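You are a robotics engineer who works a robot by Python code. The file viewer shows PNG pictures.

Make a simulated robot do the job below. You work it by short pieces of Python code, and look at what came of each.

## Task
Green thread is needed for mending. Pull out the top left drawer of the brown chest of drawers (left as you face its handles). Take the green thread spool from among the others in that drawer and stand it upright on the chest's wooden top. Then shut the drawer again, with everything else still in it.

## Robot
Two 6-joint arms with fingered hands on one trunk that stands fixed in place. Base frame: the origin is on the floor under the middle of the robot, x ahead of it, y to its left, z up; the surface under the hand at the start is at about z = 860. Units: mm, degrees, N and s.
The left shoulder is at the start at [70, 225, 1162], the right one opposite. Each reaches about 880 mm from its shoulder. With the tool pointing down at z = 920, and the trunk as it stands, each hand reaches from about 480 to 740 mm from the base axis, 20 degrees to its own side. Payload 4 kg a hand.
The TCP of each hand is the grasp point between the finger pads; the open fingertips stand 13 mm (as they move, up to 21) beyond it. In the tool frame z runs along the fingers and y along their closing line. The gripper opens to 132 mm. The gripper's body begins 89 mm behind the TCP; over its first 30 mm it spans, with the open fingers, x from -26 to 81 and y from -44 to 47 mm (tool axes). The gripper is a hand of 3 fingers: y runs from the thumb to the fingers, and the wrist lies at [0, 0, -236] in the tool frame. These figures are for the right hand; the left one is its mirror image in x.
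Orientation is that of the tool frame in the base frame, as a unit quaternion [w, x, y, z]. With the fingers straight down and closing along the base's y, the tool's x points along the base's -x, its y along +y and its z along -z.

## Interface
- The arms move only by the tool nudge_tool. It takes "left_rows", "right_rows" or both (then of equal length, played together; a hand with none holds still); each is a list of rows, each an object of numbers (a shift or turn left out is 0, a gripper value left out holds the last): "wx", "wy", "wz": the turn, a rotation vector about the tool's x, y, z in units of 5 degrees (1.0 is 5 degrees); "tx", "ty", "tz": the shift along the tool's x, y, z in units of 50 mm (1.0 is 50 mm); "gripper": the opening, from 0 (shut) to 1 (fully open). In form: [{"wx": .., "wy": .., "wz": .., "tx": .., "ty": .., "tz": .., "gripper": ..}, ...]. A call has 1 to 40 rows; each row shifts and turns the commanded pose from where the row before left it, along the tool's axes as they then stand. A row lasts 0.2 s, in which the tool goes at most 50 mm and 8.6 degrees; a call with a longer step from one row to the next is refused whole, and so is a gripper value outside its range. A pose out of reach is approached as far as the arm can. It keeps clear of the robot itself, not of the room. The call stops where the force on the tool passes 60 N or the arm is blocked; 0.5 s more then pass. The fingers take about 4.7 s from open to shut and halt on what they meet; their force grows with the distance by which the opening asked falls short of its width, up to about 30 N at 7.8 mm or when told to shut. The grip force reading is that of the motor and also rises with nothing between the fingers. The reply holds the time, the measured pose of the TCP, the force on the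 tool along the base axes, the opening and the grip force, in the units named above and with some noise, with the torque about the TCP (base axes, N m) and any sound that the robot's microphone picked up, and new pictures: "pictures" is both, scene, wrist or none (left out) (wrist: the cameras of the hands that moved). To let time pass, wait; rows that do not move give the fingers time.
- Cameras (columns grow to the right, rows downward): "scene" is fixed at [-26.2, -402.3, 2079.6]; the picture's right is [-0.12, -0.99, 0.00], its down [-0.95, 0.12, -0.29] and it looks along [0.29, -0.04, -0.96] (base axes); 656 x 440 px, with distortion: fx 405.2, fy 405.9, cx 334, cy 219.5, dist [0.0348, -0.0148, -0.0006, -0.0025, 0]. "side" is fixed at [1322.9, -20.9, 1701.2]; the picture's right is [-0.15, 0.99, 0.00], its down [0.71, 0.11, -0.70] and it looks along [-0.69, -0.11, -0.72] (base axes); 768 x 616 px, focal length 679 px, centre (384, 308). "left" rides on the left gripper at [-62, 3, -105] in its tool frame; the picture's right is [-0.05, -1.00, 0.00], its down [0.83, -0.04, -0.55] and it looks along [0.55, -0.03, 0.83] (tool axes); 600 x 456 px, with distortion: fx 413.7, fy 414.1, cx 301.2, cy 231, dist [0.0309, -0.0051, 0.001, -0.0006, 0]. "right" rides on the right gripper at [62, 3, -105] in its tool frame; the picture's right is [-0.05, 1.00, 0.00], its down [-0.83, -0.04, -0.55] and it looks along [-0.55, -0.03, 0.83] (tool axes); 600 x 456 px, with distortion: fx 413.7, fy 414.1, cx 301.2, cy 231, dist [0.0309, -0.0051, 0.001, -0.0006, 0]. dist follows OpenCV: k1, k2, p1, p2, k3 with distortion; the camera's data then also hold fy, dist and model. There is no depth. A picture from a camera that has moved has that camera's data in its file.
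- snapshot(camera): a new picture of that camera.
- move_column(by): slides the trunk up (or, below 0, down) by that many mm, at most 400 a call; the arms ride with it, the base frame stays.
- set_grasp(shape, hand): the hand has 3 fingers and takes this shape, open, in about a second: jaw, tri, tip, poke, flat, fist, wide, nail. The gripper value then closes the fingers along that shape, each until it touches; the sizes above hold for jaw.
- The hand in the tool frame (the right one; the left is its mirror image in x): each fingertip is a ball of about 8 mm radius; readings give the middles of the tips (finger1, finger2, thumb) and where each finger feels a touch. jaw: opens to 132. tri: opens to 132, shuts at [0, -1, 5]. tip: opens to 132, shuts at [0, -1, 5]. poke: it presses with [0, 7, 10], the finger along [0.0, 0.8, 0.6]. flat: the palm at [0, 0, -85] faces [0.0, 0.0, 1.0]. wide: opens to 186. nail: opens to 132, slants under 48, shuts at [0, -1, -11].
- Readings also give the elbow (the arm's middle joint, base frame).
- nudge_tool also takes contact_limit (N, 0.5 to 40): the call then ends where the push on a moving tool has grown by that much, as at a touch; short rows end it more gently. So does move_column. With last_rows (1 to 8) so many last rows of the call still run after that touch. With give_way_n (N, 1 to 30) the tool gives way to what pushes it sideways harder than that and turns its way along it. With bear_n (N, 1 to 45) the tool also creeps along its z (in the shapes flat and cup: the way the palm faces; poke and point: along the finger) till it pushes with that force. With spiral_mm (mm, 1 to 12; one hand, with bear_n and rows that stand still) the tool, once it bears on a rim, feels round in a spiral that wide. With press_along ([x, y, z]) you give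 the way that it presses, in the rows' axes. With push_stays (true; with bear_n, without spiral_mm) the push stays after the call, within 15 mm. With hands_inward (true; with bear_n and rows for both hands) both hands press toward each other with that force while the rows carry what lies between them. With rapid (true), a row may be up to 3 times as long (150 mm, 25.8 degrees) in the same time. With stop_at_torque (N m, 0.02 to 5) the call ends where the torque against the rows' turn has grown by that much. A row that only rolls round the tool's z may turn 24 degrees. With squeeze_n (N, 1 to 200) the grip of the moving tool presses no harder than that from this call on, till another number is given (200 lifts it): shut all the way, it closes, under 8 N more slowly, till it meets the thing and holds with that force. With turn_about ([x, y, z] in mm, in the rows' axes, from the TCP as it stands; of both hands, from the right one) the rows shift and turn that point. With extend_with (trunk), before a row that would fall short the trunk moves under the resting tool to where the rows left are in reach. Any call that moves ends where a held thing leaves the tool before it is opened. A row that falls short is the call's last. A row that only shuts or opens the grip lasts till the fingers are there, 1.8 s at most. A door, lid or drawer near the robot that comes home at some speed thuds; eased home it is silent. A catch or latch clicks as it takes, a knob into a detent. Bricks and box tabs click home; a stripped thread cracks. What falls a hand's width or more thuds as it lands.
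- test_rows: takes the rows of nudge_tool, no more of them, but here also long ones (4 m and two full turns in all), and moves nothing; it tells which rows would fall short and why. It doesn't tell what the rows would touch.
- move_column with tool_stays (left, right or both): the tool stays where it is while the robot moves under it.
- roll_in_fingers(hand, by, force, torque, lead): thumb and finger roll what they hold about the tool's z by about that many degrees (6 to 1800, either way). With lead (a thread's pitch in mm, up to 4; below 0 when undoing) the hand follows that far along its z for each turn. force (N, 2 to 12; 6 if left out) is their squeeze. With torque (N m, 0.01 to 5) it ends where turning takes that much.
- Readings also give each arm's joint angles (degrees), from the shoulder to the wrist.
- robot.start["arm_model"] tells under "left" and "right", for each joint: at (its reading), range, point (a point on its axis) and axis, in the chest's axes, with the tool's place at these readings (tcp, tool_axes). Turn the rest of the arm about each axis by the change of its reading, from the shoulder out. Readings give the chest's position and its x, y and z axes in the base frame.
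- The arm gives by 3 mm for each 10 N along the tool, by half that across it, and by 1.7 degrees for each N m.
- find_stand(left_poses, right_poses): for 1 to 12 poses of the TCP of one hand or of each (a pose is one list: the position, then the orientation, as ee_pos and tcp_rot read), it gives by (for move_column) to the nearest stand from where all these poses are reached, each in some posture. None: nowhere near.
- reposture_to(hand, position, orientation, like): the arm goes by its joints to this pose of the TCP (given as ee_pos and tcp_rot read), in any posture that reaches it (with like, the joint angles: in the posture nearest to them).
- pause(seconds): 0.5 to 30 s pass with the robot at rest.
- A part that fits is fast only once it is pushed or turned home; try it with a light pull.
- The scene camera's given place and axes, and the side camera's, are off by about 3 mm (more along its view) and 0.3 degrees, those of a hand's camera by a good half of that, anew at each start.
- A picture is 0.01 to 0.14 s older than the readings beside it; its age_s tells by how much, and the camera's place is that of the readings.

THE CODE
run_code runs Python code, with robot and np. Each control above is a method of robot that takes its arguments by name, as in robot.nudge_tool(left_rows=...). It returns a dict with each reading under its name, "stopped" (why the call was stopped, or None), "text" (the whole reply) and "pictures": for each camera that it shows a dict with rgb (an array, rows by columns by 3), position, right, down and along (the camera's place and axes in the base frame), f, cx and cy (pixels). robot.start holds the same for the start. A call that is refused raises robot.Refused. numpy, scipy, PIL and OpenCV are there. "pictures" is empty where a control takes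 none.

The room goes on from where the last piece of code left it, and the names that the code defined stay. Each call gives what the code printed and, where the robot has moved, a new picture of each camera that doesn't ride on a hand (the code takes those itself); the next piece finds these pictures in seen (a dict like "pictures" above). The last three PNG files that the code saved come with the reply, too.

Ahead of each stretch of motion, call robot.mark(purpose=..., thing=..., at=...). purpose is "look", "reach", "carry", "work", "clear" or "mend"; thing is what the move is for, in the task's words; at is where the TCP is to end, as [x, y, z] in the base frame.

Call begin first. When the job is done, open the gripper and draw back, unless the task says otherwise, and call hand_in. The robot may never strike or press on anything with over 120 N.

Request:
begin()

```text
The code runs in /workdir/runs/start0.
time_s: 0.0
left_ee_pos: [547.5, 224.9, 1093.7]
left_tcp_rot: [-0.001, 0.001, 1.0, 0.0]
left_ft_force: [0.5, 0.1, -0.2]
left_wrist_torque: [0.0, 0.0, 0.03]
left_opening: 131.8
left_grasp_force: 0.0
left_shape: jaw
left_fingertips: [[-11.8, 72.9, 5.1], [12.8, 74.2, 6.5], [0.0, -74.4, 4.7]]
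left_joint angles: [157.3, 0.0, 0.0, 92.6, 0.0, -63.6, 90.0]
left_elbow: [222.8, 227.6, 1447.3]
right_ee_pos: [458.8, -422.0, 1081.3]
right_tcp_rot: [-0.022, -0.003, 1.0, -0.003]
right_ft_force: [0.3, 0.0, -0.1]
right_wrist_torque: [-0.01, 0.02, -0.01]
right_opening: 131.9
right_grasp_force: 0.1
right_shape: jaw
right_fingertips: [[11.4, 74.9, 5.3], [-12.1, 73.7, 5.8], [0.1, -74.6, 3.9]]
right_joint angles: [171.9, 42.2, 0.0, 101.2, -43.9, -75.1, -82.7]
right_elbow: [133.3, -442.1, 1395.6]
trunk travel left (down, up): [-695.0, 145.0]
chest position: [21.7, 0.5, 1160.8]
chest axes: [[0.9998, -0.0003, -0.0191], [0.0003, 1.0, 0.0001], [0.0191, -0.0001, 0.9998]]
at 0 s; pictures: scene, side
```

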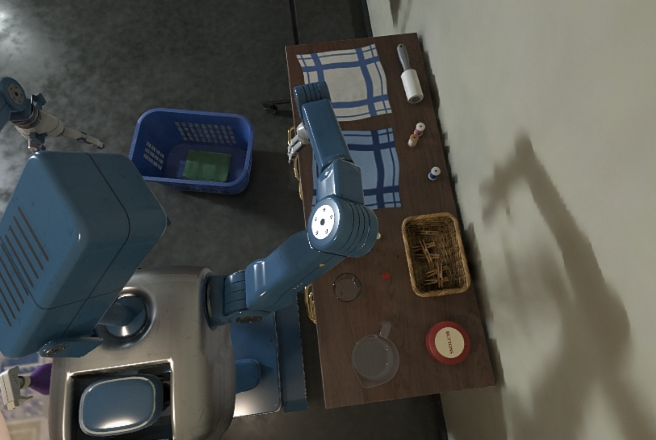

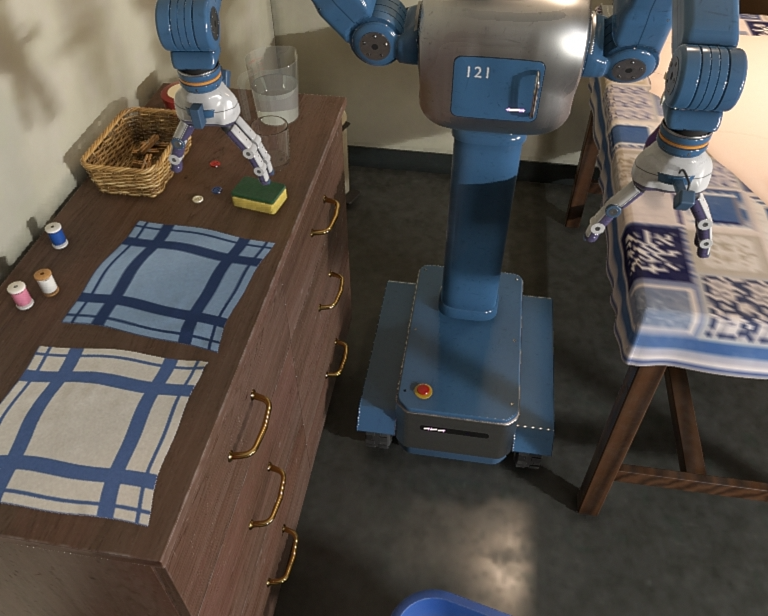

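```python
from PIL import Image
import cv2, json
print(robot.start.keys())
print(json.dumps(robot.start['arm_model'],default=str))
P0=robot.start['pictures']
for k,v in P0.items():
    print(k,{a:b for a,b in v.items() if a!='rgb'})
def save(rgb,name,box=None,s=2):
    im=Image.fromarray(np.asarray(rgb).astype(np.uint8))
    if box: im=im.crop(box)
    im=im.resize((int(im.width*s),int(im.height*s)),Image.LANCZOS); im.save(name)
save(P0['scene']['rgb'],'a.png',(240,10,520,430),3)
save(P0['side']['rgb'],'b.png',(0,200,400,616),3)
r=robot.snapshot(camera='right')
print(r.keys())
PR0=r['pictures']['right']
print({a:b for a,b in PR0.items() if a!='rgb'})
save(PR0['rgb'],'c.png',None,2)
```

```text
dict_keys(['stopped', 'text', 'time_s', 'left_ee_pos', 'left_tcp_rot', 'left_ft_force', 'left_wrist_torque', 'left_opening', 'left_grasp_force', 'left_shape', 'left_fingertips', 'left_joint angles', 'left_elbow', 'right_ee_pos', 'right_tcp_rot', 'right_ft_force', 'right_wrist_torque', 'right_opening', 'right_grasp_force', 'right_shape', 'right_fingertips', 'right_joint angles', 'right_elbow', 'trunk travel left (down, up)', 'chest position', 'chest axes', 'pictures', 'arm_model'])
{"left": {"at": [157.29, 0.0, 0.0, 92.62, 0.0, -63.65, 90.0], "range": [[-66.0, 170.0], [-23.0, 147.0], [0.0, 0.0], [2.0, 144.0], [-164.0, 164.0], [-115.0, 115.0], [-172.0, 172.0]], "point": [[47.8, 155.1, 1.3], [47.8, 225.1, 1.3], [83.5, 225.1, 91.3], [194.6, 225.1, 290.2], [299.5, 225.1, 275.8], [496.3, 225.1, 187.2], [498.4, 225.1, 132.2]], "axis": [[0.0, -1.0, 0.0001], [-0.9296, 0.0, 0.3685], [0.0, 0.0, 0.0], [0.0, 1.0, 0.0], [-0.9118, 0.0, 0.4106], [0.0, -1.0, 0.0], [-0.0368, 0.0, 0.9993]], "slides": [false, false, false, false, false, false, false], "tcp": [505.0, 225.1, -49.0], "tool_axes": [[-0.9993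, 0.0001, -0.0368], [0.0001, 1.0, 0.0], [0.0368, 0.0, -0.9993]]}, "right": {"at": [171.86, 42.17, 0.0, 101.16, -43.91, -75.14, -82.7], "range": [[-66.0, 170.0], [-23.0, 147.0], [0.0, 0.0], [2.0, 144.0], [-164.0, 164.0], [-115.0, 115.0], [-172.0, 172.0]], "point": [[47.8, -154.9, 1.4], [47.8, -224.9, 1.4], [56.6, -289.9, 72.6], [106.9, -441.5, 235.0], [212.5, -448.0, 229.2], [418.9, -420.0, 172.5], [418.5, -420.2, 117.5]], "axis": [[0.0, -1.0, 0.0001], [0.9924, 0.0, -0.1227], [0.0, 0.0, 0.0], [0.0824, 0.7412, 0.6662], [0.9561, 0.1299, -0.2628], [0.1358, -0.9907, 0.004], [-0.006, -0.0049, -1.0]], "slides": [false, false, false, false, false, false, false], "tcp": [417.5, -421.1, -63.9], "tool_axes": [[-0.9999, -0.0087, 0.006], [-0.0088, 0.9999, -0.0048], [-0.006, -0.0049, -1.0]]}}
scene {'position': array([ -26.2, -402.3, 2079.6]), 'right': array([-0.1232, -0.9924,  0.    ]), 'down': array([-0.9499,  0.1179, -0.2896]), 'along': array([ 0.2874, -0.0357, -0.9572]), 'f': 405.2, 'cx': 334.0, 'cy': 219.5, 'fy': 405.9, 'dist': array([ 0.0348, -0.0148, -0.0006, -0.0025,  0.    ]), 'model': 'radial', 'age_s': 0.126}
right {'position': array([ 402.4, -417.9, 1188.9]), 'right': array([ 0.0432,  0.999 , -0.006 ]), 'down': array([ 0.8551, -0.0339,  0.5174]), 'along': array([ 0.5167, -0.0274, -0.8557]), 'f': 413.7, 'cx': 301.2, 'cy': 231.0, 'fy': 414.1, 'dist': array([ 0.0309, -0.0051,  0.001 , -0.0006,  0.    ]), 'model': 'radial', 'age_s': 0.096}
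left {'position': array([ 608. ,  227.3, 1197.6]), 'right': array([ 5.130e-02, -9.987e-01, -1.000e-04]), 'down': array([-0.8295, -0.0426,  0.5569]), 'along': array([-0.5561, -0.0285, -0.8306]), 'f': 413.7, 'cx': 301.2, 'cy': 231.0, 'fy': 414.1, 'dist': array([ 0.0309, -0.0051,  0.001 , -0.0006,  0.    ]), 'model': 'radial', 'age_s': 0.098}
side {'position': array([1322.9,  -20.9, 1701.2]), 'right': array([-0.1536,  0.9881,  0.    ]), 'down': array([ 0.7091,  0.1102, -0.6965]), 'along': array([-0.6882, -0.107 , -0.7176]), 'f': 678.6, 'cx': 384.0, 'cy': 308.0, 'age_s': 0.122}
dict_keys(['stopped', 'text', 'taken', 'pictures'])
{'position': array([ 402.4, -417.9, 1188.9]), 'right': array([ 0.0432,  0.999 , -0.006 ]), 'down': array([ 0.8551, -0.0339,  0.5174]), 'along': array([ 0.5167, -0.0274, -0.8557]), 'f': 413.7, 'cx': 301.2, 'cy': 231.0, 'fy': 414.1, 'dist': array([ 0.0309, -0.0051,  0.001 , -0.0006,  0.    ]), 'model': 'radial', 'age_s': 0.096}
at 0 s; pictures: a.png, b.png, c.png
```

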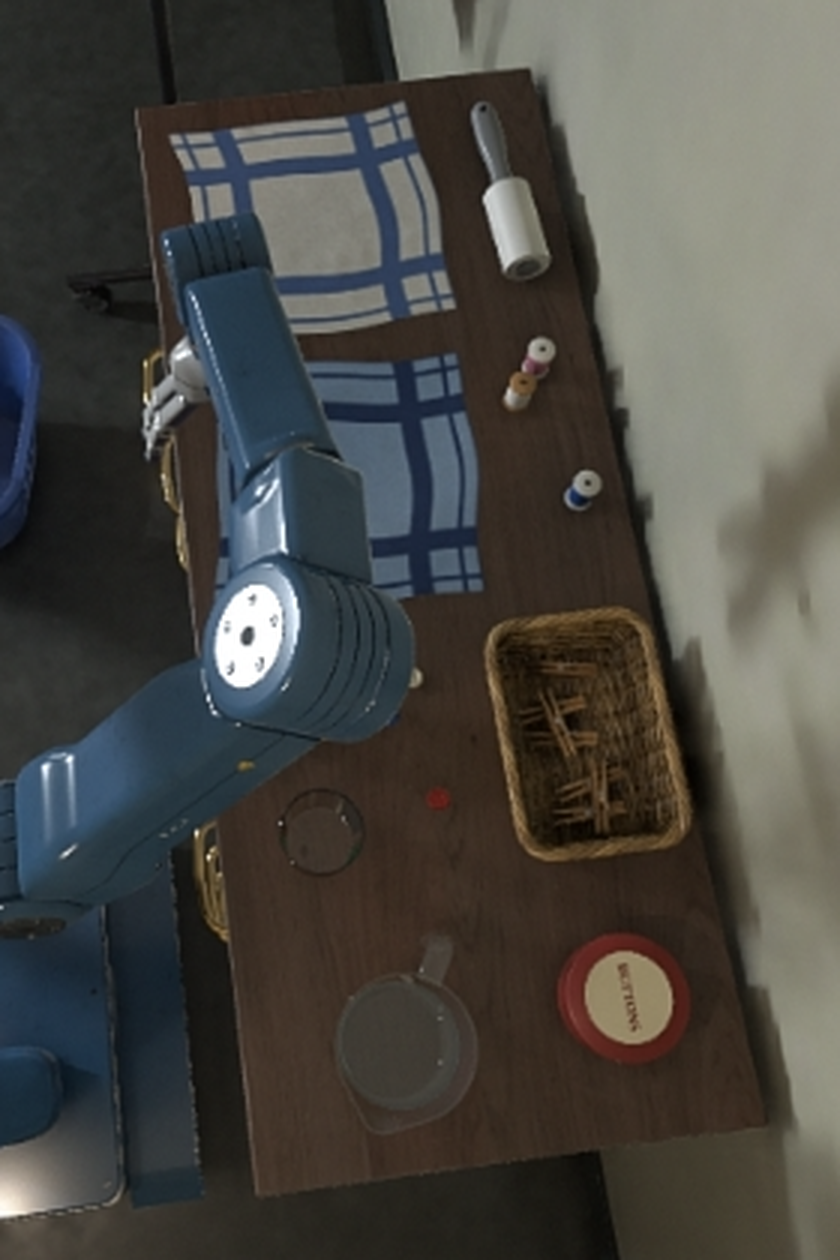

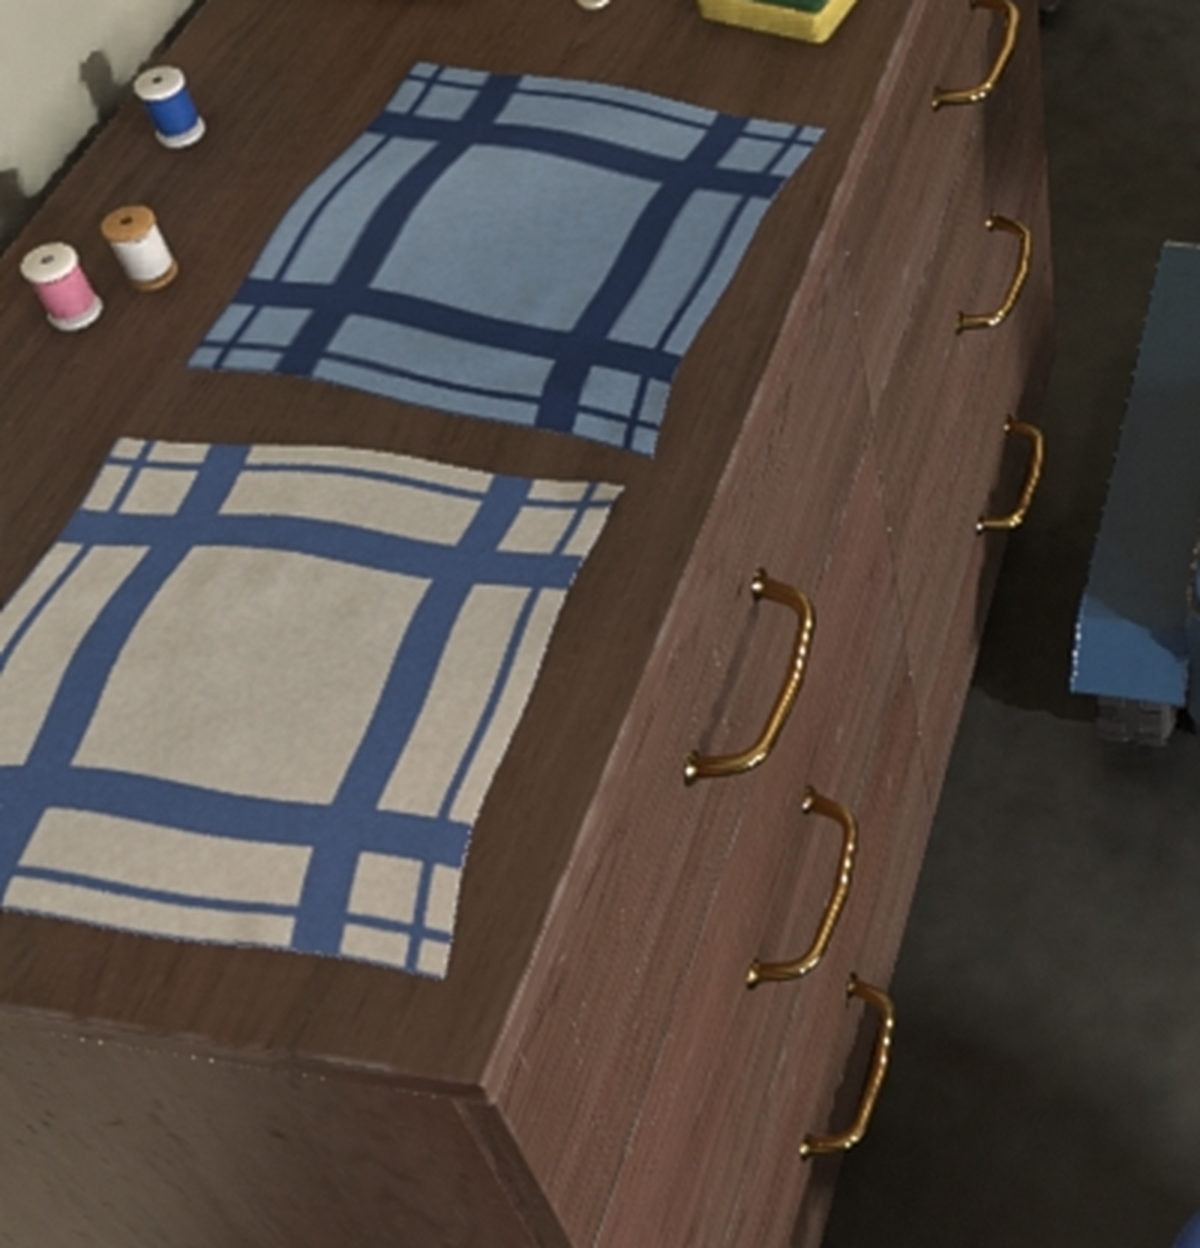

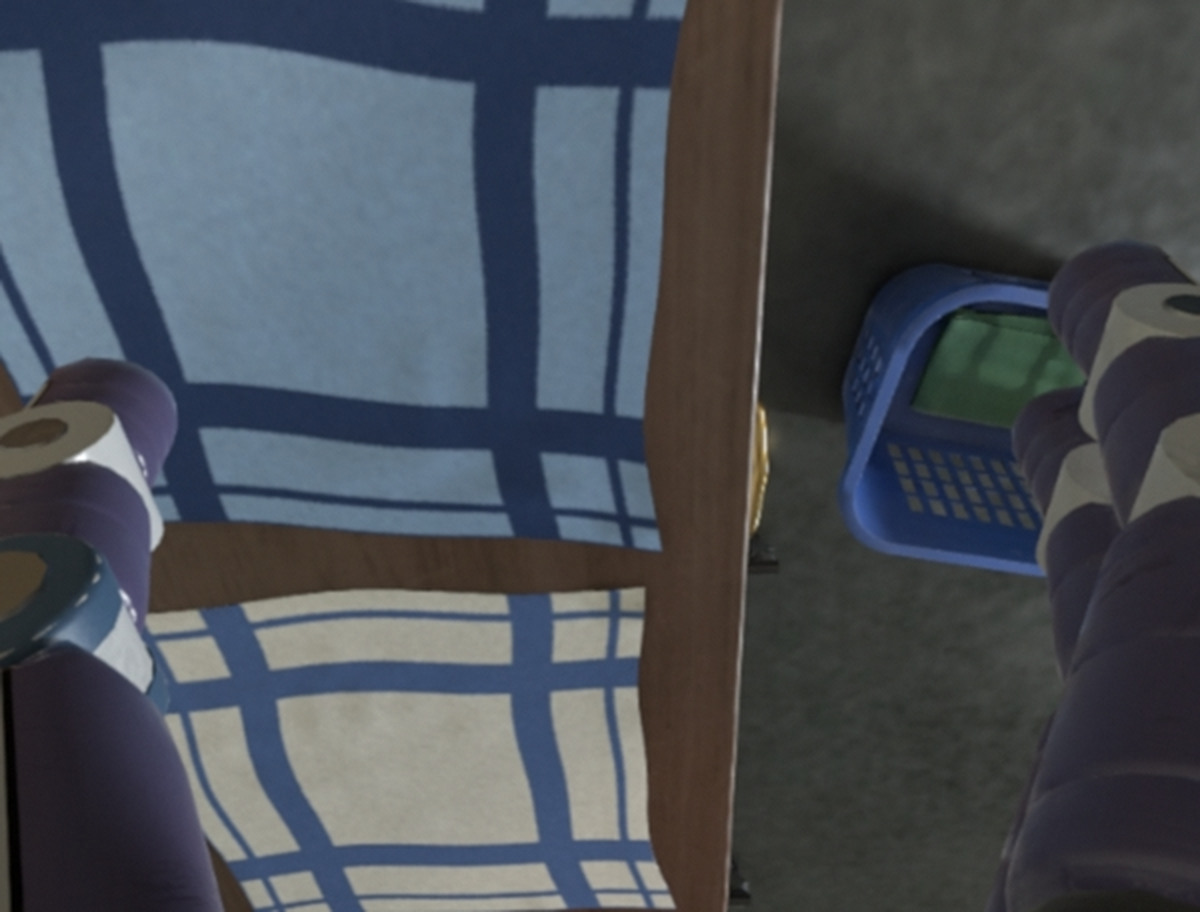

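```python
from scipy.spatial.transform import Rotation as Rot, Slerp
np.set_printoptions(precision=1,suppress=True)
def Kd(c):
    K=np.array([[c['f'],0,c['cx']],[0,c.get('fy',c['f']),c['cy']],[0,0,1.]])
    return K,np.array(c.get('dist',np.zeros(5)),float)
def ray(c,u,v):
    K,d=Kd(c)
    x,y=cv2.undistortPoints(np.array([[[u,v]]],float),K,d)[0,0]
    w=x*np.array(c['right'])+y*np.array(c['down'])+np.array(c['along'])
    return np.array(c['position'],float),w/np.linalg.norm(w)
def onp(c,u,v,val,ax=2):
    o,w=ray(c,u,v); return o+w*(val-o[ax])/w[ax]
def proj(c,P):
    K,d=Kd(c); P=np.atleast_2d(P).astype(float)
    Q=(P-c['position'])@np.array([c['right'],c['down'],c['along']]).T
    return cv2.projectPoints(Q,np.zeros(3),np.zeros(3),K,d)[0][:,0]
def tri(*obs):
    A=np.zeros((3,3));b=np.zeros(3);rs=[ray(*o) for o in obs]
    for o,w in rs:
        M=np.eye(3)-np.outer(w,w);A+=M;b+=M@o
    p=np.linalg.solve(A,b)
    return p,[round(float(np.linalg.norm(np.cross(p-o,w))),1) for o,w in rs]
SC,SD=P0['scene'],P0['side']
a=lambda x,y:(SC,240+x/3-.5,10+y/3-.5)
b=lambda x,y:(SD,x/3-.5,200+y/3-.5)
c=lambda x,y:(PR0,x/2-.5,y/2-.5)
print('corner',tri(a(136,109),b(483,1085)))
print('corner rear',tri(a(256,1195),(SD,346,97)))
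print('cloth',tri(a(169,134),b(445,978)))
print('cloth',tri(a(456,311),b(119,438)))
print('cloth',tri(a(456,353),b(188,367)))
print('cloth',tri(a(484,591),b(416,63)))
print('cloth',tri(c(662,550),b(654,458)))
print('cloth',tri(c(645,588),b(625,486)))
print('blue spool top',tri(a(587,483),b(160,81)))
print('pink top',tri(a(541,350),b(49,260)))
print('white top',tri(a(522,384),b(127,222)))
for p in [c(780,0),c(752,500),c(728,900)]: print(onp(*p,860))
save(SD['rgb'],'a.png',(200,370,320,490),8)
save(SC['rgb'],'b.png',(270,110,330,210),10)
save(P0['left']['rgb'],'c.png',None,2)
```

```text
corner (array([1002.9, -354.9,  863.6]), [1.3, 1.3])
corner rear (array([-192.7, -354.5,  857. ]), [2.5, 2.5])
cloth (array([ 961.1, -389.5,  865.9]), [0.3, 0.3])
cloth (array([ 689.5, -689. ,  862.5]), [0.7, 0.7])
cloth (array([ 635.3, -678.3,  863.8]), [1.1, 1.1])
cloth (array([ 355.4, -662.3,  862.3]), [1.0, 1.0])
cloth (array([ 654.3, -400.6,  857. ]), [0.9, 0.9])
cloth (array([ 676.9, -409.2,  858.6]), [1.3, 1.3])
blue spool top (array([ 445.6, -779.6,  905. ]), [1.7, 1.7])
pink top (array([ 604.9, -761.1,  905.9]), [0.4, 0.4])
white top (array([ 568. , -734.1,  905. ]), [0.2, 0.2])
[ 417.3 -359.5  860. ]
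[ 624.3 -358.6  860. ]
[ 946.4 -359.5  860. ]
at 0 s; pictures: a.png, b.png, c.png
```

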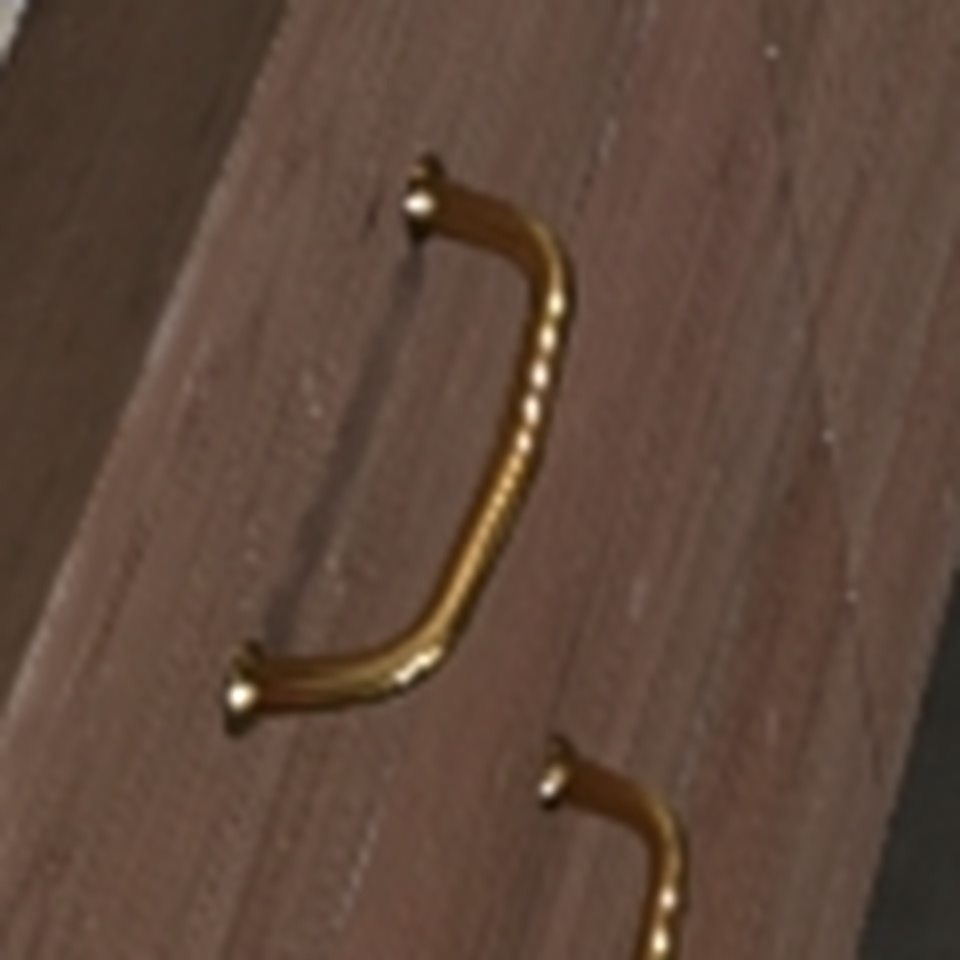

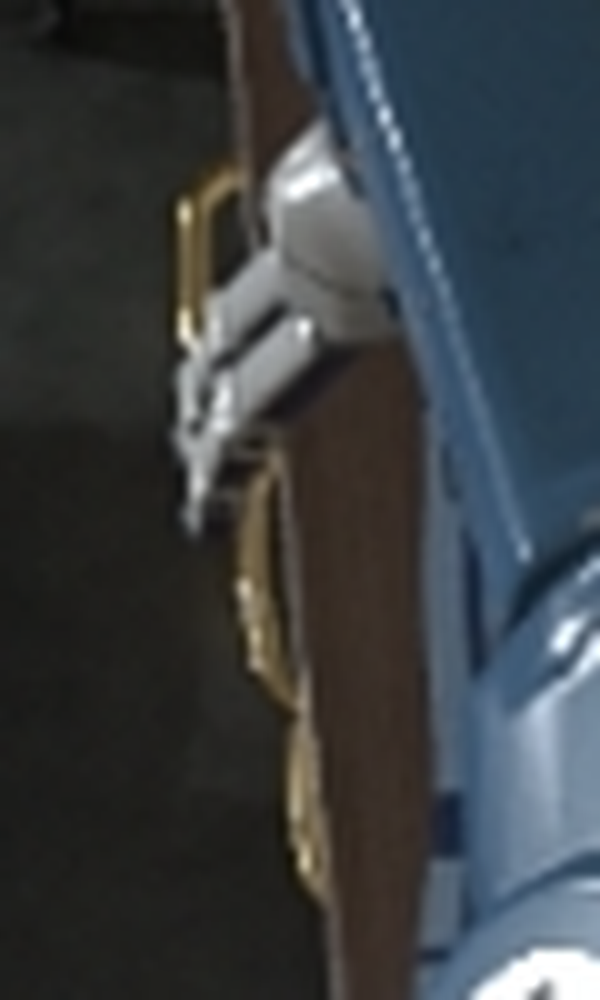

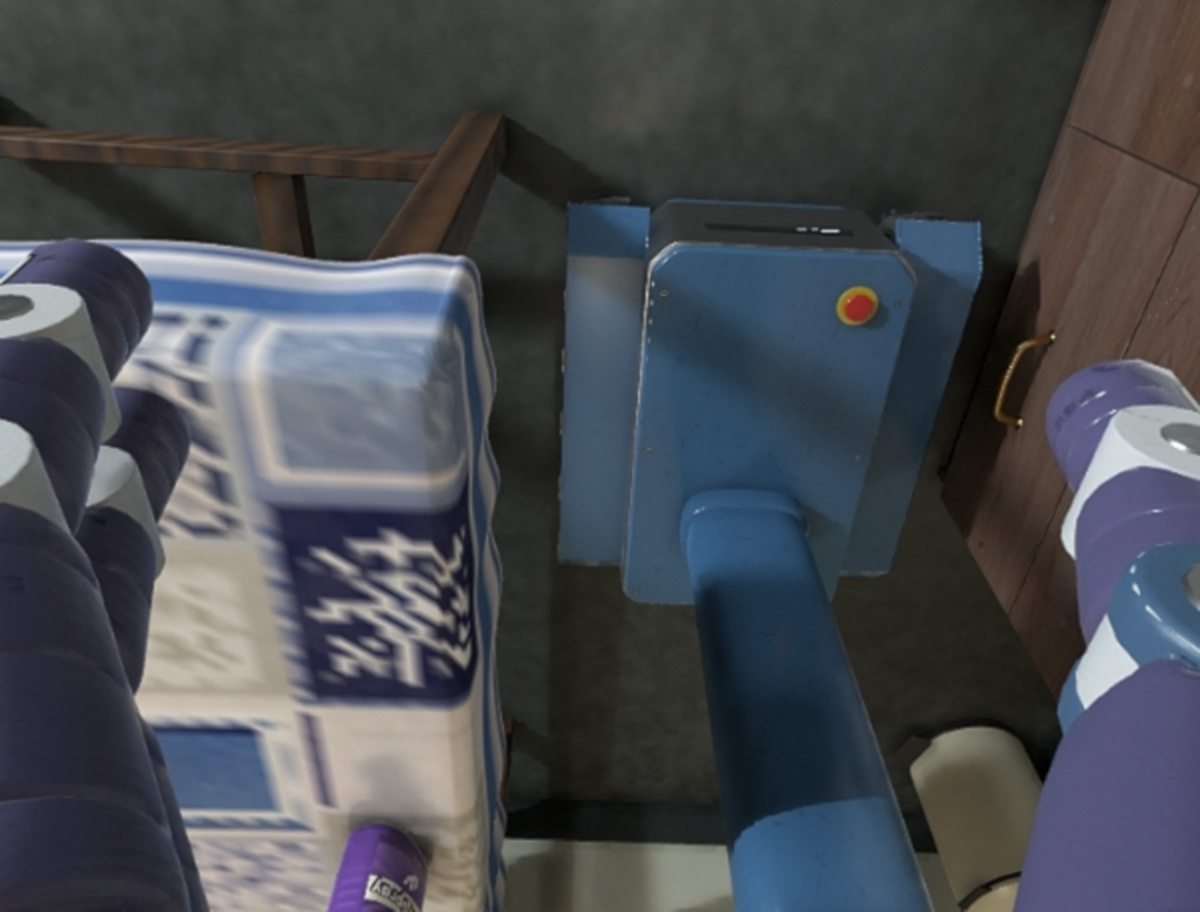

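```python
h=lambda x,y:(SD,200+x/8-.5,370+y/8-.5)
g=lambda x,y:(SC,270+x/10-.5,110+y/10-.5)
for Y in (-355,-360,-365):
    print(Y,onp(*h(420,198),Y,1),onp(*h(241,690),Y,1),'2nd',onp(*b(808,798),Y,1),onp(*b(752,972),Y,1),'3rd',onp(*b(852,985),Y,1),onp(*b(804,1147),Y,1),'rear',onp(*b(937,98),Y,1), 'seam',onp(*b(857,313),Y,1),onp(*b(922,720),Y,1))
print('bend',tri(h(425,655),g(194,205)))
print('bend',tri(h(425,655),c(758,510)))
L0=P0['left']; l=lambda x,y:(L0,x/2-.5,y/2-.5)
print('low rear handle feet',tri(l(1052,338),b(980,526)),tri(l(1019,423),b(1008,424)))
for z in (740,750,760):
    print(z,[onp(*h(*p),z) for p in [(420,198),(520,235),(550,295),(535,400),(505,490),(470,570),(430,650),(350,682),(241,690)]])
save(SD['rgb'],'a.png',(130,260,360,616),4)
```

```text
-355 [ 657.3 -355.   756.8] [ 781.4 -355.   757.6] 2nd [ 655.6 -355.   522. ] [ 781.2 -355.   525.9] 3rd [ 654.  -355.   253.2] [ 782.3 -355.   264.1] rear [ 204.6 -355.   748.7] seam [ 432.9 -355.   753.9] [ 423.  -355.   262.6]
-360 [ 647.3 -360.   742.7] [ 773.3 -360.   743.5] 2nd [ 645.6 -360.   504.3] [ 773.1 -360.   508.4] 3rd [ 644.  -360.   231.6] [ 774.2 -360.   242.6] rear [ 187.8 -360.   734.4] seam [ 419.6 -360.   739.7] [ 409.5 -360.   241.1]
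-365 [ 637.4 -365.   728.6] [ 765.2 -365.   729.4] 2nd [ 635.6 -365.   486.7] [ 765.  -365.   490.8] 3rd [ 634.  -365.   209.9] [ 766.1 -365.   221.1] rear [ 171.1 -365.   720.1] seam [ 406.3 -365.   725.6] [ 396.1 -365.   219.6]
bend (array([ 747.8, -330.3,  724.1]), [1.4, 1.4])
bend (array([ 737.3, -331.5,  708.6]), [5.3, 5.3])
low rear handle feet (array([ 183.4, -362.1,  227.6]), [4.7, 4.7]) (array([  59.2, -360.8,  230.5]), [4.5, 4.5])
740 [array([ 645.4, -361. ,  740. ]), array([ 651.7, -336.5,  740. ]), array([ 666.3, -325.7,  740. ]), array([ 693.2, -321.5,  740. ]), array([ 716.2, -321.5,  740. ]), array([ 736.4, -323.2,  740. ]), array([ 756.2, -325.9,  740. ]), array([ 766. , -339.9,  740. ]), array([ 771.3, -361.2,  740. ])]
750 [array([ 652.4, -357.4,  750. ]), array([ 658.7, -333.2,  750. ]), array([ 673.1, -322.5,  750. ]), array([ 699.8, -318.3,  750. ]), array([ 722.5, -318.4,  750. ]), array([ 742.5, -320.1,  750. ]), array([ 762.1, -322.7,  750. ]), array([ 771.8, -336.5,  750. ]), array([ 777. , -357.7,  750. ])]
760 [array([ 659.5, -353.9,  760. ]), array([ 665.7, -329.9,  760. ]), array([ 679.9, -319.4,  760. ]), array([ 706.3, -315.2,  760. ]), array([ 728.8, -315.2,  760. ]), array([ 748.6, -316.9,  760. ]), array([ 768. , -319.6,  760. ]), array([ 777.6, -333.2,  760. ]), array([ 782.7, -354.2,  760. ])]
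at 0 s; pictures: a.png
```

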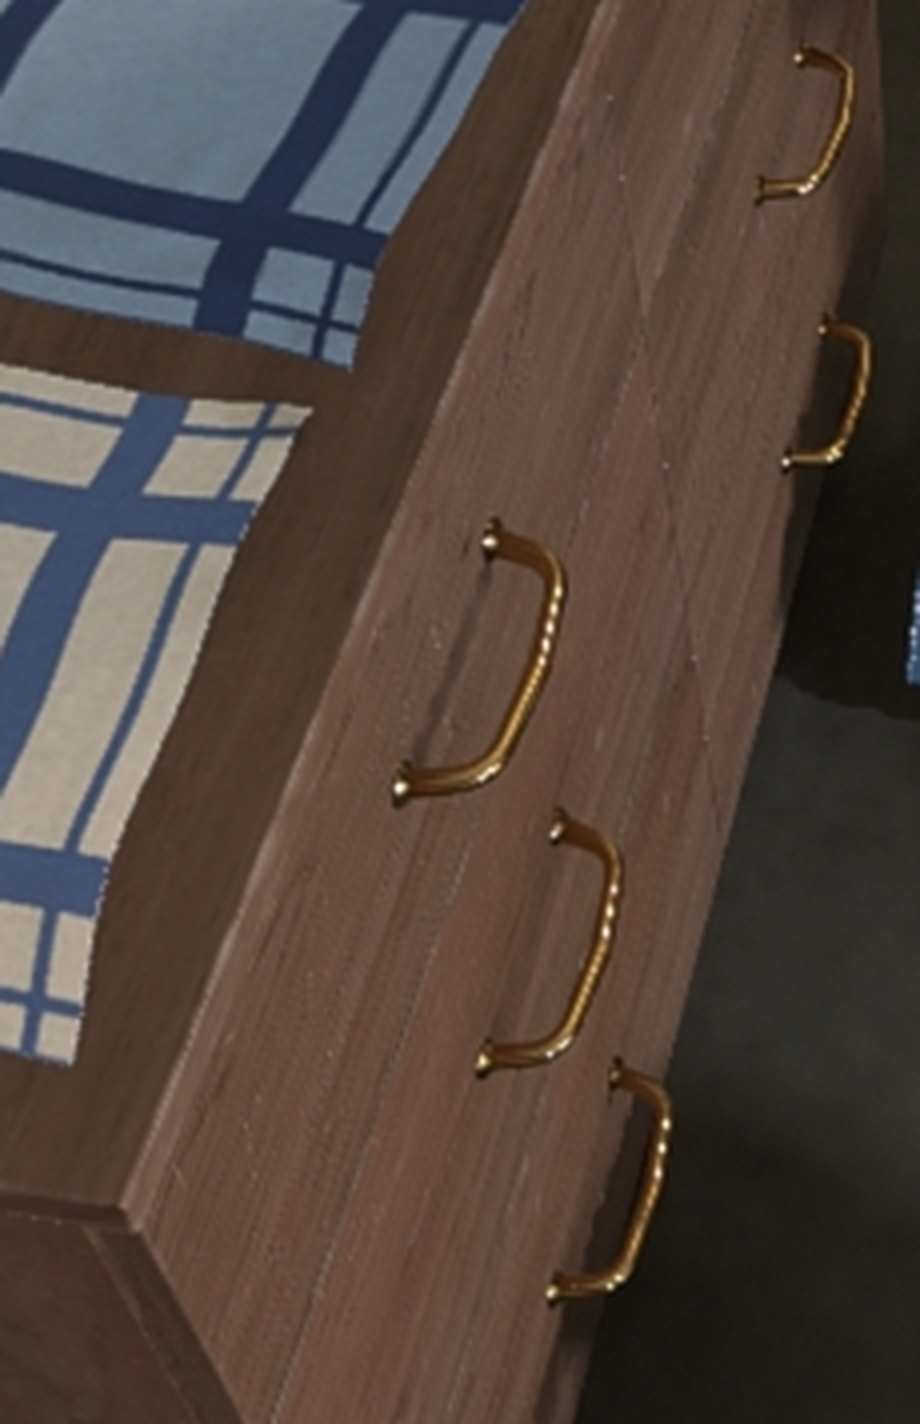

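```python
from scipy.optimize import least_squares
AM=robot.start['arm_model']
CH=np.array(robot.start['chest position']); CA=np.array(robot.start['chest axes']).T
def fk(hand,q,dz=0,pts=False):
    m=AM[hand];R=np.eye(3);t=np.zeros(3);P=[]
    for i in range(7):
        p=np.array(m['point'][i]);ax=np.array(m['axis'][i]);P.append(R@p+t)
        if not ax.any(): continue
        Ri=Rot.from_rotvec(ax/np.linalg.norm(ax)*np.radians(q[i]-m['at'][i])).as_matrix()
        t=t+R@(p-Ri@p);R=R@Ri
    W=lambda v:CA@v+CH+[0,0,dz]
    p=W(R@np.array(m['tcp'])+t);Rt=CA@R@np.array(m['tool_axes']).T
    return (p,Rt,[W(v) for v in P]) if pts else (p,Rt)
def q2R(q): return Rot.from_quat([q[1],q[2],q[3],q[0]]).as_matrix()
def R2q(R): x,y,z,w=Rot.from_matrix(R).as_quat(); return [w,x,y,z]
for M in (CA,CA.T):
    CA=M
    for hd in ('left','right'):
        p,R=fk(hd,robot.start[hd+'_joint angles']);print(hd,p,robot.start[hd+'_ee_pos'],np.round(R2q(R),3).tolist())
print('table corner',tri(l(462,262),(SD,630,342)),tri(l(275,507),(SD,628,277)),tri(l(470,700),(SD,620,224)))
save(SD['rgb'],'a.png',(500,0,768,400),3)
save(SD['rgb'],'b.png',(140,40,300,200),6)
```

```text
left [ 526.1  225.5 1102.4] [547.5, 224.9, 1093.7] [0.01, 0.0, 1.0, 0.0]
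right [ 437.8 -420.5 1088.9] [458.8, -422.0, 1081.3] [-0.012, -0.004, 1.0, -0.002]
left [ 527.8  225.7 1121.6] [547.5, 224.9, 1093.7] [0.029, -0.0, 1.0, -0.0]
right [ 440.5 -420.2 1104.9] [458.8, -422.0, 1081.3] [0.007, -0.005, 1.0, -0.002]
table corner (array([447.8, 295.3, 771.8]), [0.9, 0.9]) (array([464.7, 281.1, 975.5]), [44.5, 44.5]) (array([126.5, 300. , 791.9]), [1.3, 1.3])
at 0 s; pictures: a.png, b.png
```

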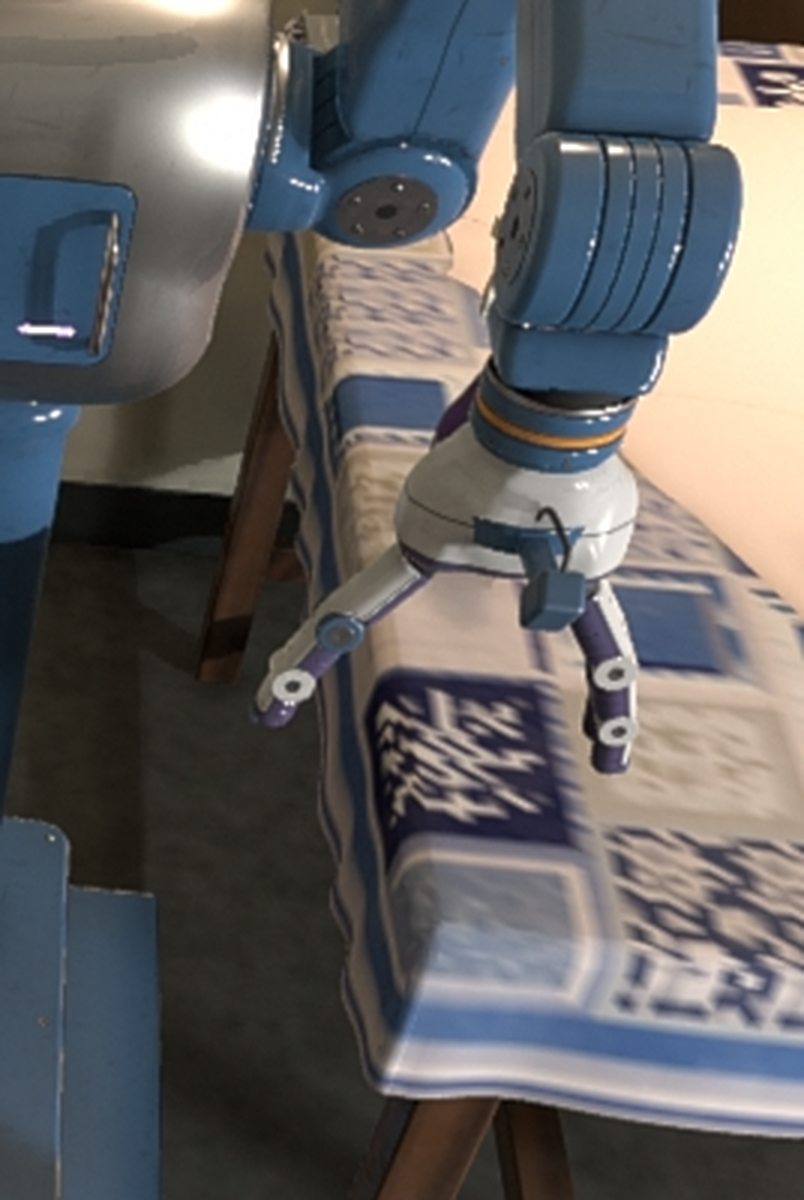

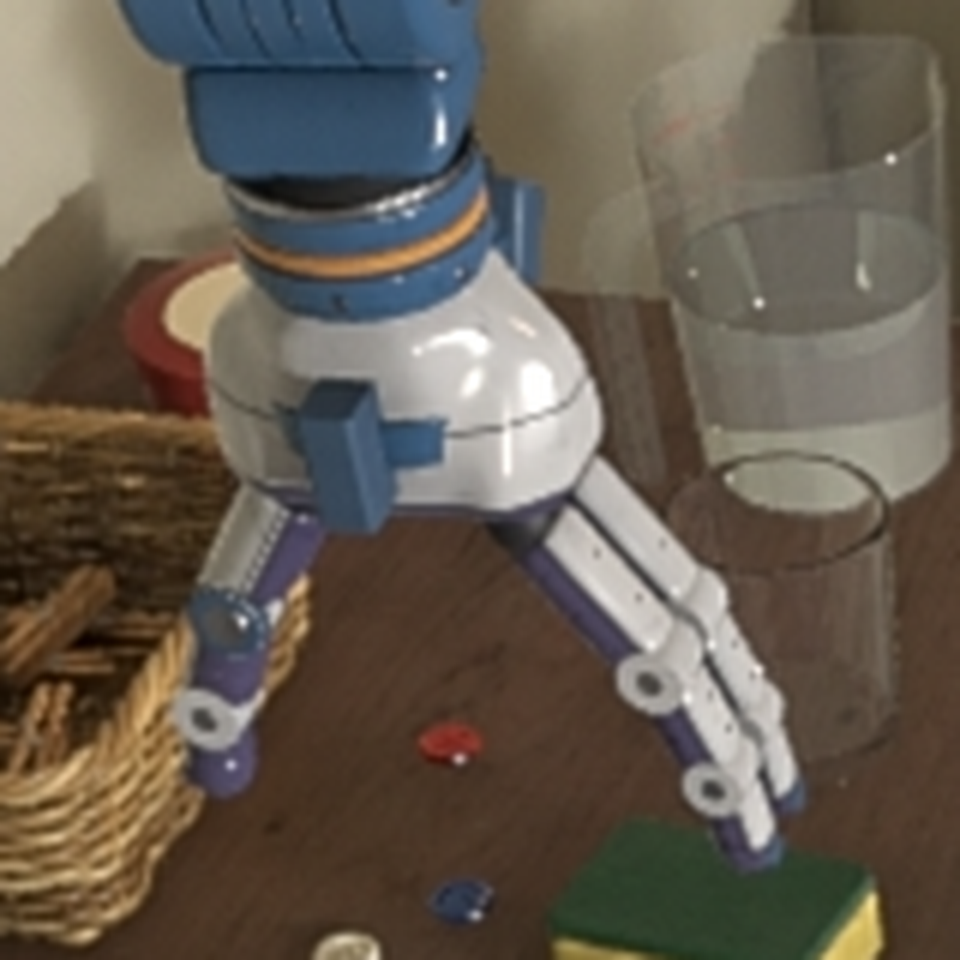

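```python
S=robot.start
for hd in ('left','right'):
    R=q2R(S[hd+'_tcp_rot']);p=np.array(S[hd+'_ee_pos'])
    T=np.array(S[hd+'_fingertips'])@R.T+p
    print(hd,proj(SD,T).tolist(),proj(SC,T).tolist())
print('seen left thumb',500+270/3-.5,710/3-.5,'right thumb',140+221/6-.5,40+768/6-.5)
print(S['text'])
```

```text
left [[699.0143979517927, 250.00375608774038], [696.7753226533804, 239.39082286884346], [589.0527921263339, 233.60682867533936]] [[43.79892678835341, 148.71046997420746], [42.9158042658035, 157.43585200071527], [101.0451223085571, 146.889189643731]]
right [[266.6810935299487, 169.43562444314256], [262.0969223143335, 178.6389305751178], [174.4998135432952, 164.6377884981145]] [[292.08615393275807, 162.98826029225387], [291.7090912111302, 155.29437747725564], [346.42671196770823, 152.4104295362633]]
seen left thumb 589.5 236.16666666666666 right thumb 176.33333333333334 167.5
time_s: 0.0
left_ee_pos: [547.5, 224.9, 1093.7]
left_tcp_rot: [-0.001, 0.001, 1.0, 0.0]
left_ft_force: [0.5, 0.1, -0.2]
left_wrist_torque: [0.0, 0.0, 0.03]
left_opening: 131.8
left_grasp_force: 0.0
left_shape: jaw
left_fingertips: [[-11.8, 72.9, 5.1], [12.8, 74.2, 6.5], [0.0, -74.4, 4.7]]
left_joint angles: [157.3, 0.0, 0.0, 92.6, 0.0, -63.6, 90.0]
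left_elbow: [222.8, 227.6, 1447.3]
right_ee_pos: [458.8, -422.0, 1081.3]
right_tcp_rot: [-0.022, -0.003, 1.0, -0.003]
right_ft_force: [0.3, 0.0, -0.1]
right_wrist_torque: [-0.01, 0.02, -0.01]
right_opening: 131.9
right_grasp_force: 0.1
right_shape: jaw
right_fingertips: [[11.4, 74.9, 5.3], [-12.1, 73.7, 5.8], [0.1, -74.6, 3.9]]
right_joint angles: [171.9, 42.2, 0.0, 101.2, -43.9, -75.1, -82.7]
right_elbow: [133.3, -442.1, 1395.6]
trunk travel left (down, up): [-695.0, 145.0]
chest position: [21.7, 0.5, 1160.8]
chest axes: [[0.9998, -0.0003, -0.0191], [0.0003, 1.0, 0.0001], [0.0191, -0.0001, 0.9998]]
at 0 s; pictures: none, as the robot has not moved
```

```python
CA=np.array(S['chest axes']).T; CH=CA@np.array(S['chest position']); CA=CA@CA
for hd in ('left','right'):
    p,R=fk(hd,S[hd+'_joint angles']);print(hd,p,S[hd+'_ee_pos'],np.round(R2q(R),3).tolist())
IDX=[0,1,3,4,5,6]
def ik(hand,p,R,q0,dz=0):
    rg=np.array(AM[hand]['range'])[IDX]
    def full(x):
        q=np.zeros(7);q[IDX]=x;return q
    def f(x):
        pp,RR=fk(hand,full(x),dz);pp=pp+[0.019*dz,0,0]
        return np.r_[pp-p,300*Rot.from_matrix(RR@R.T).as_rotvec()]
    s=least_squares(f,np.clip(np.array(q0)[IDX],rg[:,0]+.01,rg[:,1]-.01),bounds=(rg[:,0],rg[:,1]),max_nfev=60)
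    return full(s.x),float(np.linalg.norm(s.fun))
RD=np.diag([-1.,1,-1])
def rv(ax,deg): return Rot.from_rotvec(np.array(ax,float)*np.radians(deg)).as_matrix()
def Rh(pitch,lean,flip=False):
    # pitch below the horizontal, lean along the bar toward +x
    R=rv([1,0,0],-(90-pitch))@rv([0,1,0],-lean)@RD
    return R@rv([0,0,1],180) if flip else R
print(np.round(Rh(30,30),2).tolist())
for hd in ('left','right'):
  for dz in (-100,-200):
    for pitch in (10,35):
      for lean in (25,35):
        out=[];q=S[hd+'_joint angles']
        for y in (-330,-50):
            q,e=ik(hd,np.array([685,y,728.]),Rh(pitch,lean),q,dz);out.append((np.round(q[IDX]).astype(int).tolist(),round(e)))
        print(hd,dz,pitch,lean,out)
```

```text
left [ 547.1  225.2 1092.1] [547.5, 224.9, 1093.7] [0.0, 0.0, 1.0, 0.0]
right [ 458.4 -420.7 1080.3] [458.8, -422.0, 1081.3] [-0.022, -0.004, 1.0, -0.002]
[[-0.87, 0.0, 0.5], [-0.43, 0.5, -0.75], [-0.25, -0.87, -0.43]]
left -100 10 25 [([64, -23, 6, 99, -46, 51], 89), ([61, -5, 2, 96, -64, 54], 51)]
left -100 10 35 [([61, -23, 4, 107, -42, 43], 106), ([59, -7, 2, 106, -58, 46], 74)]
left -100 35 25 [([69, -23, 4, 70, -40, 70], 119), ([70, -8, 2, 64, -54, 72], 81)]
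left -100 35 35 [([66, -23, 2, 77, -34, 61], 136), ([68, -10, 2, 72, -45, 64], 106)]
left -200 10 25 [([71, -23, 2, 92, -48, 65], 95), ([71, -5, 2, 91, -68, 65], 85)]
left -200 10 35 [([69, -23, 2, 98, -43, 58], 118), ([68, -6, 2, 98, -60, 59], 112)]
left -200 35 25 [([78, -23, 2, 63, -47, 84], 127), ([81, -9, 2, 57, -62, 84], 103)]
left -200 35 35 [([77, -23, 2, 67, -40, 78], 148), ([80, -10, 2, 59, -53, 83], 132)]
right -100 10 25 [([90, -12, 59, -97, -76, -26], 0), ([61, -23, 3, -97, -81, -55], 132)]
right -100 10 35 [([94, -11, 71, -110, -73, -14], 0), ([57, -23, 2, -108, -76, -51], 119)]
right -100 35 25 [([106, -9, 76, -89, -51, -18], 0), ([72, -23, 2, -62, -74, -61], 108)]
right -100 35 35 [([108, -8, 85, -110, -50, 0], 0), ([69, -23, 2, -72, -66, -56], 114)]
right -200 10 25 [([108, -14, 75, -93, -73, -27], 0), ([71, -23, 2, -90, -85, -65], 146)]
right -200 10 35 [([111, -13, 86, -107, -69, -16], 0), ([67, -23, 2, -100, -78, -61], 144)]
right -200 35 25 [([121, -11, 85, -83, -49, -26], 0), ([84, -23, 2, -53, -82, -71], 120)]
right -200 35 35 [([123, -9, 94, -104, -46, -7], 0), ([82, -23, 2, -58, -74, -69], 133)]
at 0 s; pictures: none, as the robot has not moved
```

```python
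for dz in (0,-120):
  for pitch in (60,70):
    for lean in (0,10,20,30):
        q=S['right_joint angles'];ym=None;qq=None
        for y in range(-325,30,20):
            q,e=ik('right',np.array([695,y,728.]),Rh(pitch,lean),q,dz)
            if e>1: break
            ym=y+325;qq=np.round(q[IDX]).astype(int).tolist()
        print(dz,pitch,lean,ym,qq)
```

```text
0 60 0 None None
0 60 10 180 [81, -18, 24, -40, -62, -54]
0 60 20 200 [91, -22, 46, -51, -47, -36]
0 60 30 180 [97, -22, 63, -75, -35, -11]
0 70 0 100 [77, -7, 11, -23, -70, -74]
0 70 10 240 [82, -20, 21, -30, -60, -57]
0 70 20 240 [94, -23, 49, -41, -39, -40]
0 70 30 220 [99, -23, 65, -69, -27, -10]
-120 60 0 160 [92, -16, 21, -29, -80, -66]
-120 60 10 200 [104, -22, 45, -30, -62, -55]
-120 60 20 160 [114, -21, 68, -42, -41, -43]
-120 60 30 140 [118, -21, 81, -67, -29, -19]
-120 70 0 200 [95, -17, 24, -18, -76, -68]
-120 70 10 240 [106, -23, 46, -19, -58, -59]
-120 70 20 200 [116, -22, 68, -28, -36, -51]
-120 70 30 180 [120, -22, 82, -55, -21, -25]
at 0 s; pictures: none, as the robot has not moved
```

```python
last=S
def cur(): return np.array(last['right_ee_pos'],float),q2R(last['right_tcp_rot'])
def rows_from(poses,start=None,grip=None):
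    p,R=start or cur();rows=[]
    for i,(p1,R1) in enumerate(poses):
        t=R.T@(np.array(p1)-p)/50;w=np.degrees(Rot.from_matrix(R.T@R1).as_rotvec())/5
        r=dict(tx=t[0],ty=t[1],tz=t[2],wx=w[0],wy=w[1],wz=w[2]);r={k:float(v) for k,v in r.items()}
        if grip is not None:
            gi=grip[i] if hasattr(grip,'__len__') else grip
            if gi is not None: r['gripper']=float(gi)
        rows.append(r);p,R=np.array(p1),R1
    return rows
def bez(ctrl,R1,n,start=None,rspan=(0,1),ease=True):
    p,R=start or cur();C=np.array([p]+[np.array(c,float) for c in ctrl])
    sl=Slerp([0,1],Rot.from_matrix([R,R1]));out=[]
    for i in range(1,n+1):
        s=i/n
        if ease: s=0.5*s+0.5*(3*s*s-2*s**3)
        Q=C.copy()
        while len(Q)>1: Q=Q[:-1]*(1-s)+Q[1:]*s
        out.append((Q[0],sl(float(np.clip((s-rspan[0])/(rspan[1]-rspan[0]),0,1))).as_matrix()))
    return out
def show(r):
    print('\n'.join(x for x in r['text'].split('\n') if not x.startswith('left_') and not x.startswith('chest axes')))
def go(rows,**k):
    global last
    last=robot.nudge_tool(right_rows=rows,**k);show(last);return last
RH=Rh(69,17);H=np.array([698,-325,728.]);zH=RH[:,2]
pre=H-75*zH
path=bez([[540,-290,1050],H-230*zH,pre],RH,20,rspan=(0,.85))
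for p,R in path[1::2]: print(p)
rows=rows_from(path+[(H+8*zH,RH),(H+8*zH+[0,200,0],RH),(H+8*zH+[0,230,0],RH),(H+8*zH+[0,250,0],RH),(H+8*zH+[0,270,0],RH)],grip=0.22)
print(robot.test_rows(right_rows=rows)['text'])
```

```text
[ 474.5 -397.7 1074.3]
[ 496.3 -368.  1061.3]
[ 522.6 -337.6 1041.1]
[ 551.5 -311.  1013.2]
[ 580.9 -291.2  978.3]
[ 608.6 -280.   938.5]
[ 632.9 -277.4  896.6]
[ 652.5 -281.8  856.3]
[ 666.8 -290.3  821.2]
[ 676.1 -299.3  795. ]
right hand would fall short: row 24, 25 (row 24: the arm is stretched; short by 9.0 mm and 0.0 degrees; the last pose is in reach with the trunk moved by -50.0 mm; with extend_with the robot looks for a place from which the rows are in reach)
right fingertips at the last pose, as now bent (base frame): [[689.0, 10.0, 688.0], [712.0, 13.0, 695.0], [700.0, -127.0, 745.0]]
at 0 s; pictures: scene, side
```

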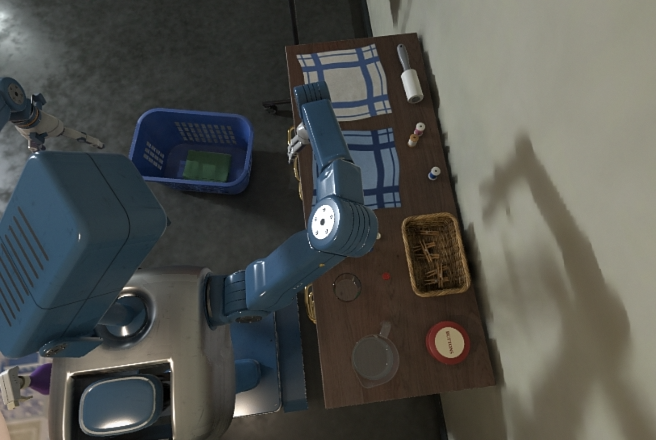

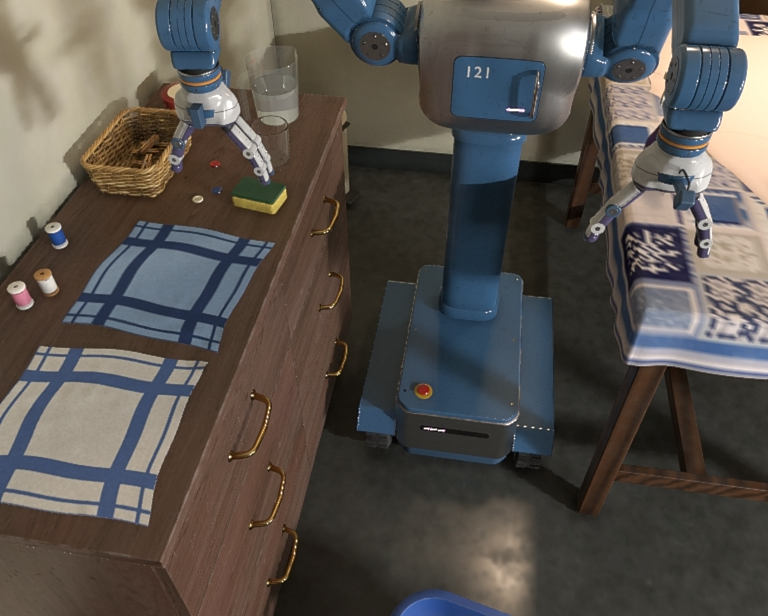

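```python
RH=Rh(70,19);zH=RH[:,2];pre=H-70*zH
path=bez([[540,-290,1050],H-230*zH,pre],RH,20,rspan=(0,.85))
robot.mark(purpose='reach',thing='handle of the top left drawer',at=H.tolist())
r=go(rows_from(path,grip=0.22),pictures='both')
W1=r['pictures']['right']
def ann(c,pts,name,box=None,s=2):
    im=np.asarray(c['rgb']).astype(np.uint8)
    x0,y0=(box[0],box[1]) if box else (0,0)
    if box: im=im[box[1]:box[3],box[0]:box[2]]
    im=cv2.resize(im,None,fx=s,fy=s,interpolation=cv2.INTER_CUBIC)
    if len(pts):
      for u,v in proj(c,np.array(pts)): cv2.drawMarker(im,(int((u+.5-x0)*s),int((v+.5-y0)*s)),(255,0,0),cv2.MARKER_CROSS,10,1)
    Image.fromarray(im).save(name)
ann(W1,[[637,-365,728],[765,-365,728],[700,-325,728]],'a.png')
```

```text
time_s: 5.2
right_ee_pos: [675.7, -301.8, 790.6]
right_tcp_rot: [0.159, -0.029, 0.972, -0.169]
right_ft_force: [0.9, 0.7, 0.2]
right_wrist_torque: [0.0, 0.01, 0.0]
right_opening: 27.6
right_grasp_force: 0.2
right_shape: jaw
right_fingertips: [[12.5, 23.1, 5.1], [-12.1, 23.2, 5.7], [0.0, -22.7, 4.4]]
right_joint angles: [113.0, 0.1, 0.0, 79.1, -56.1, -22.6, -42.9]
right_elbow: [378.7, -225.5, 1260.6]
right joints allow a turn about the tool's z of: [220.0, -120.0]
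trunk travel left (down, up): [-695.0, 145.0]
chest position: [21.7, 0.6, 1160.9]
at 5 s; pictures: scene, side, a.png
```

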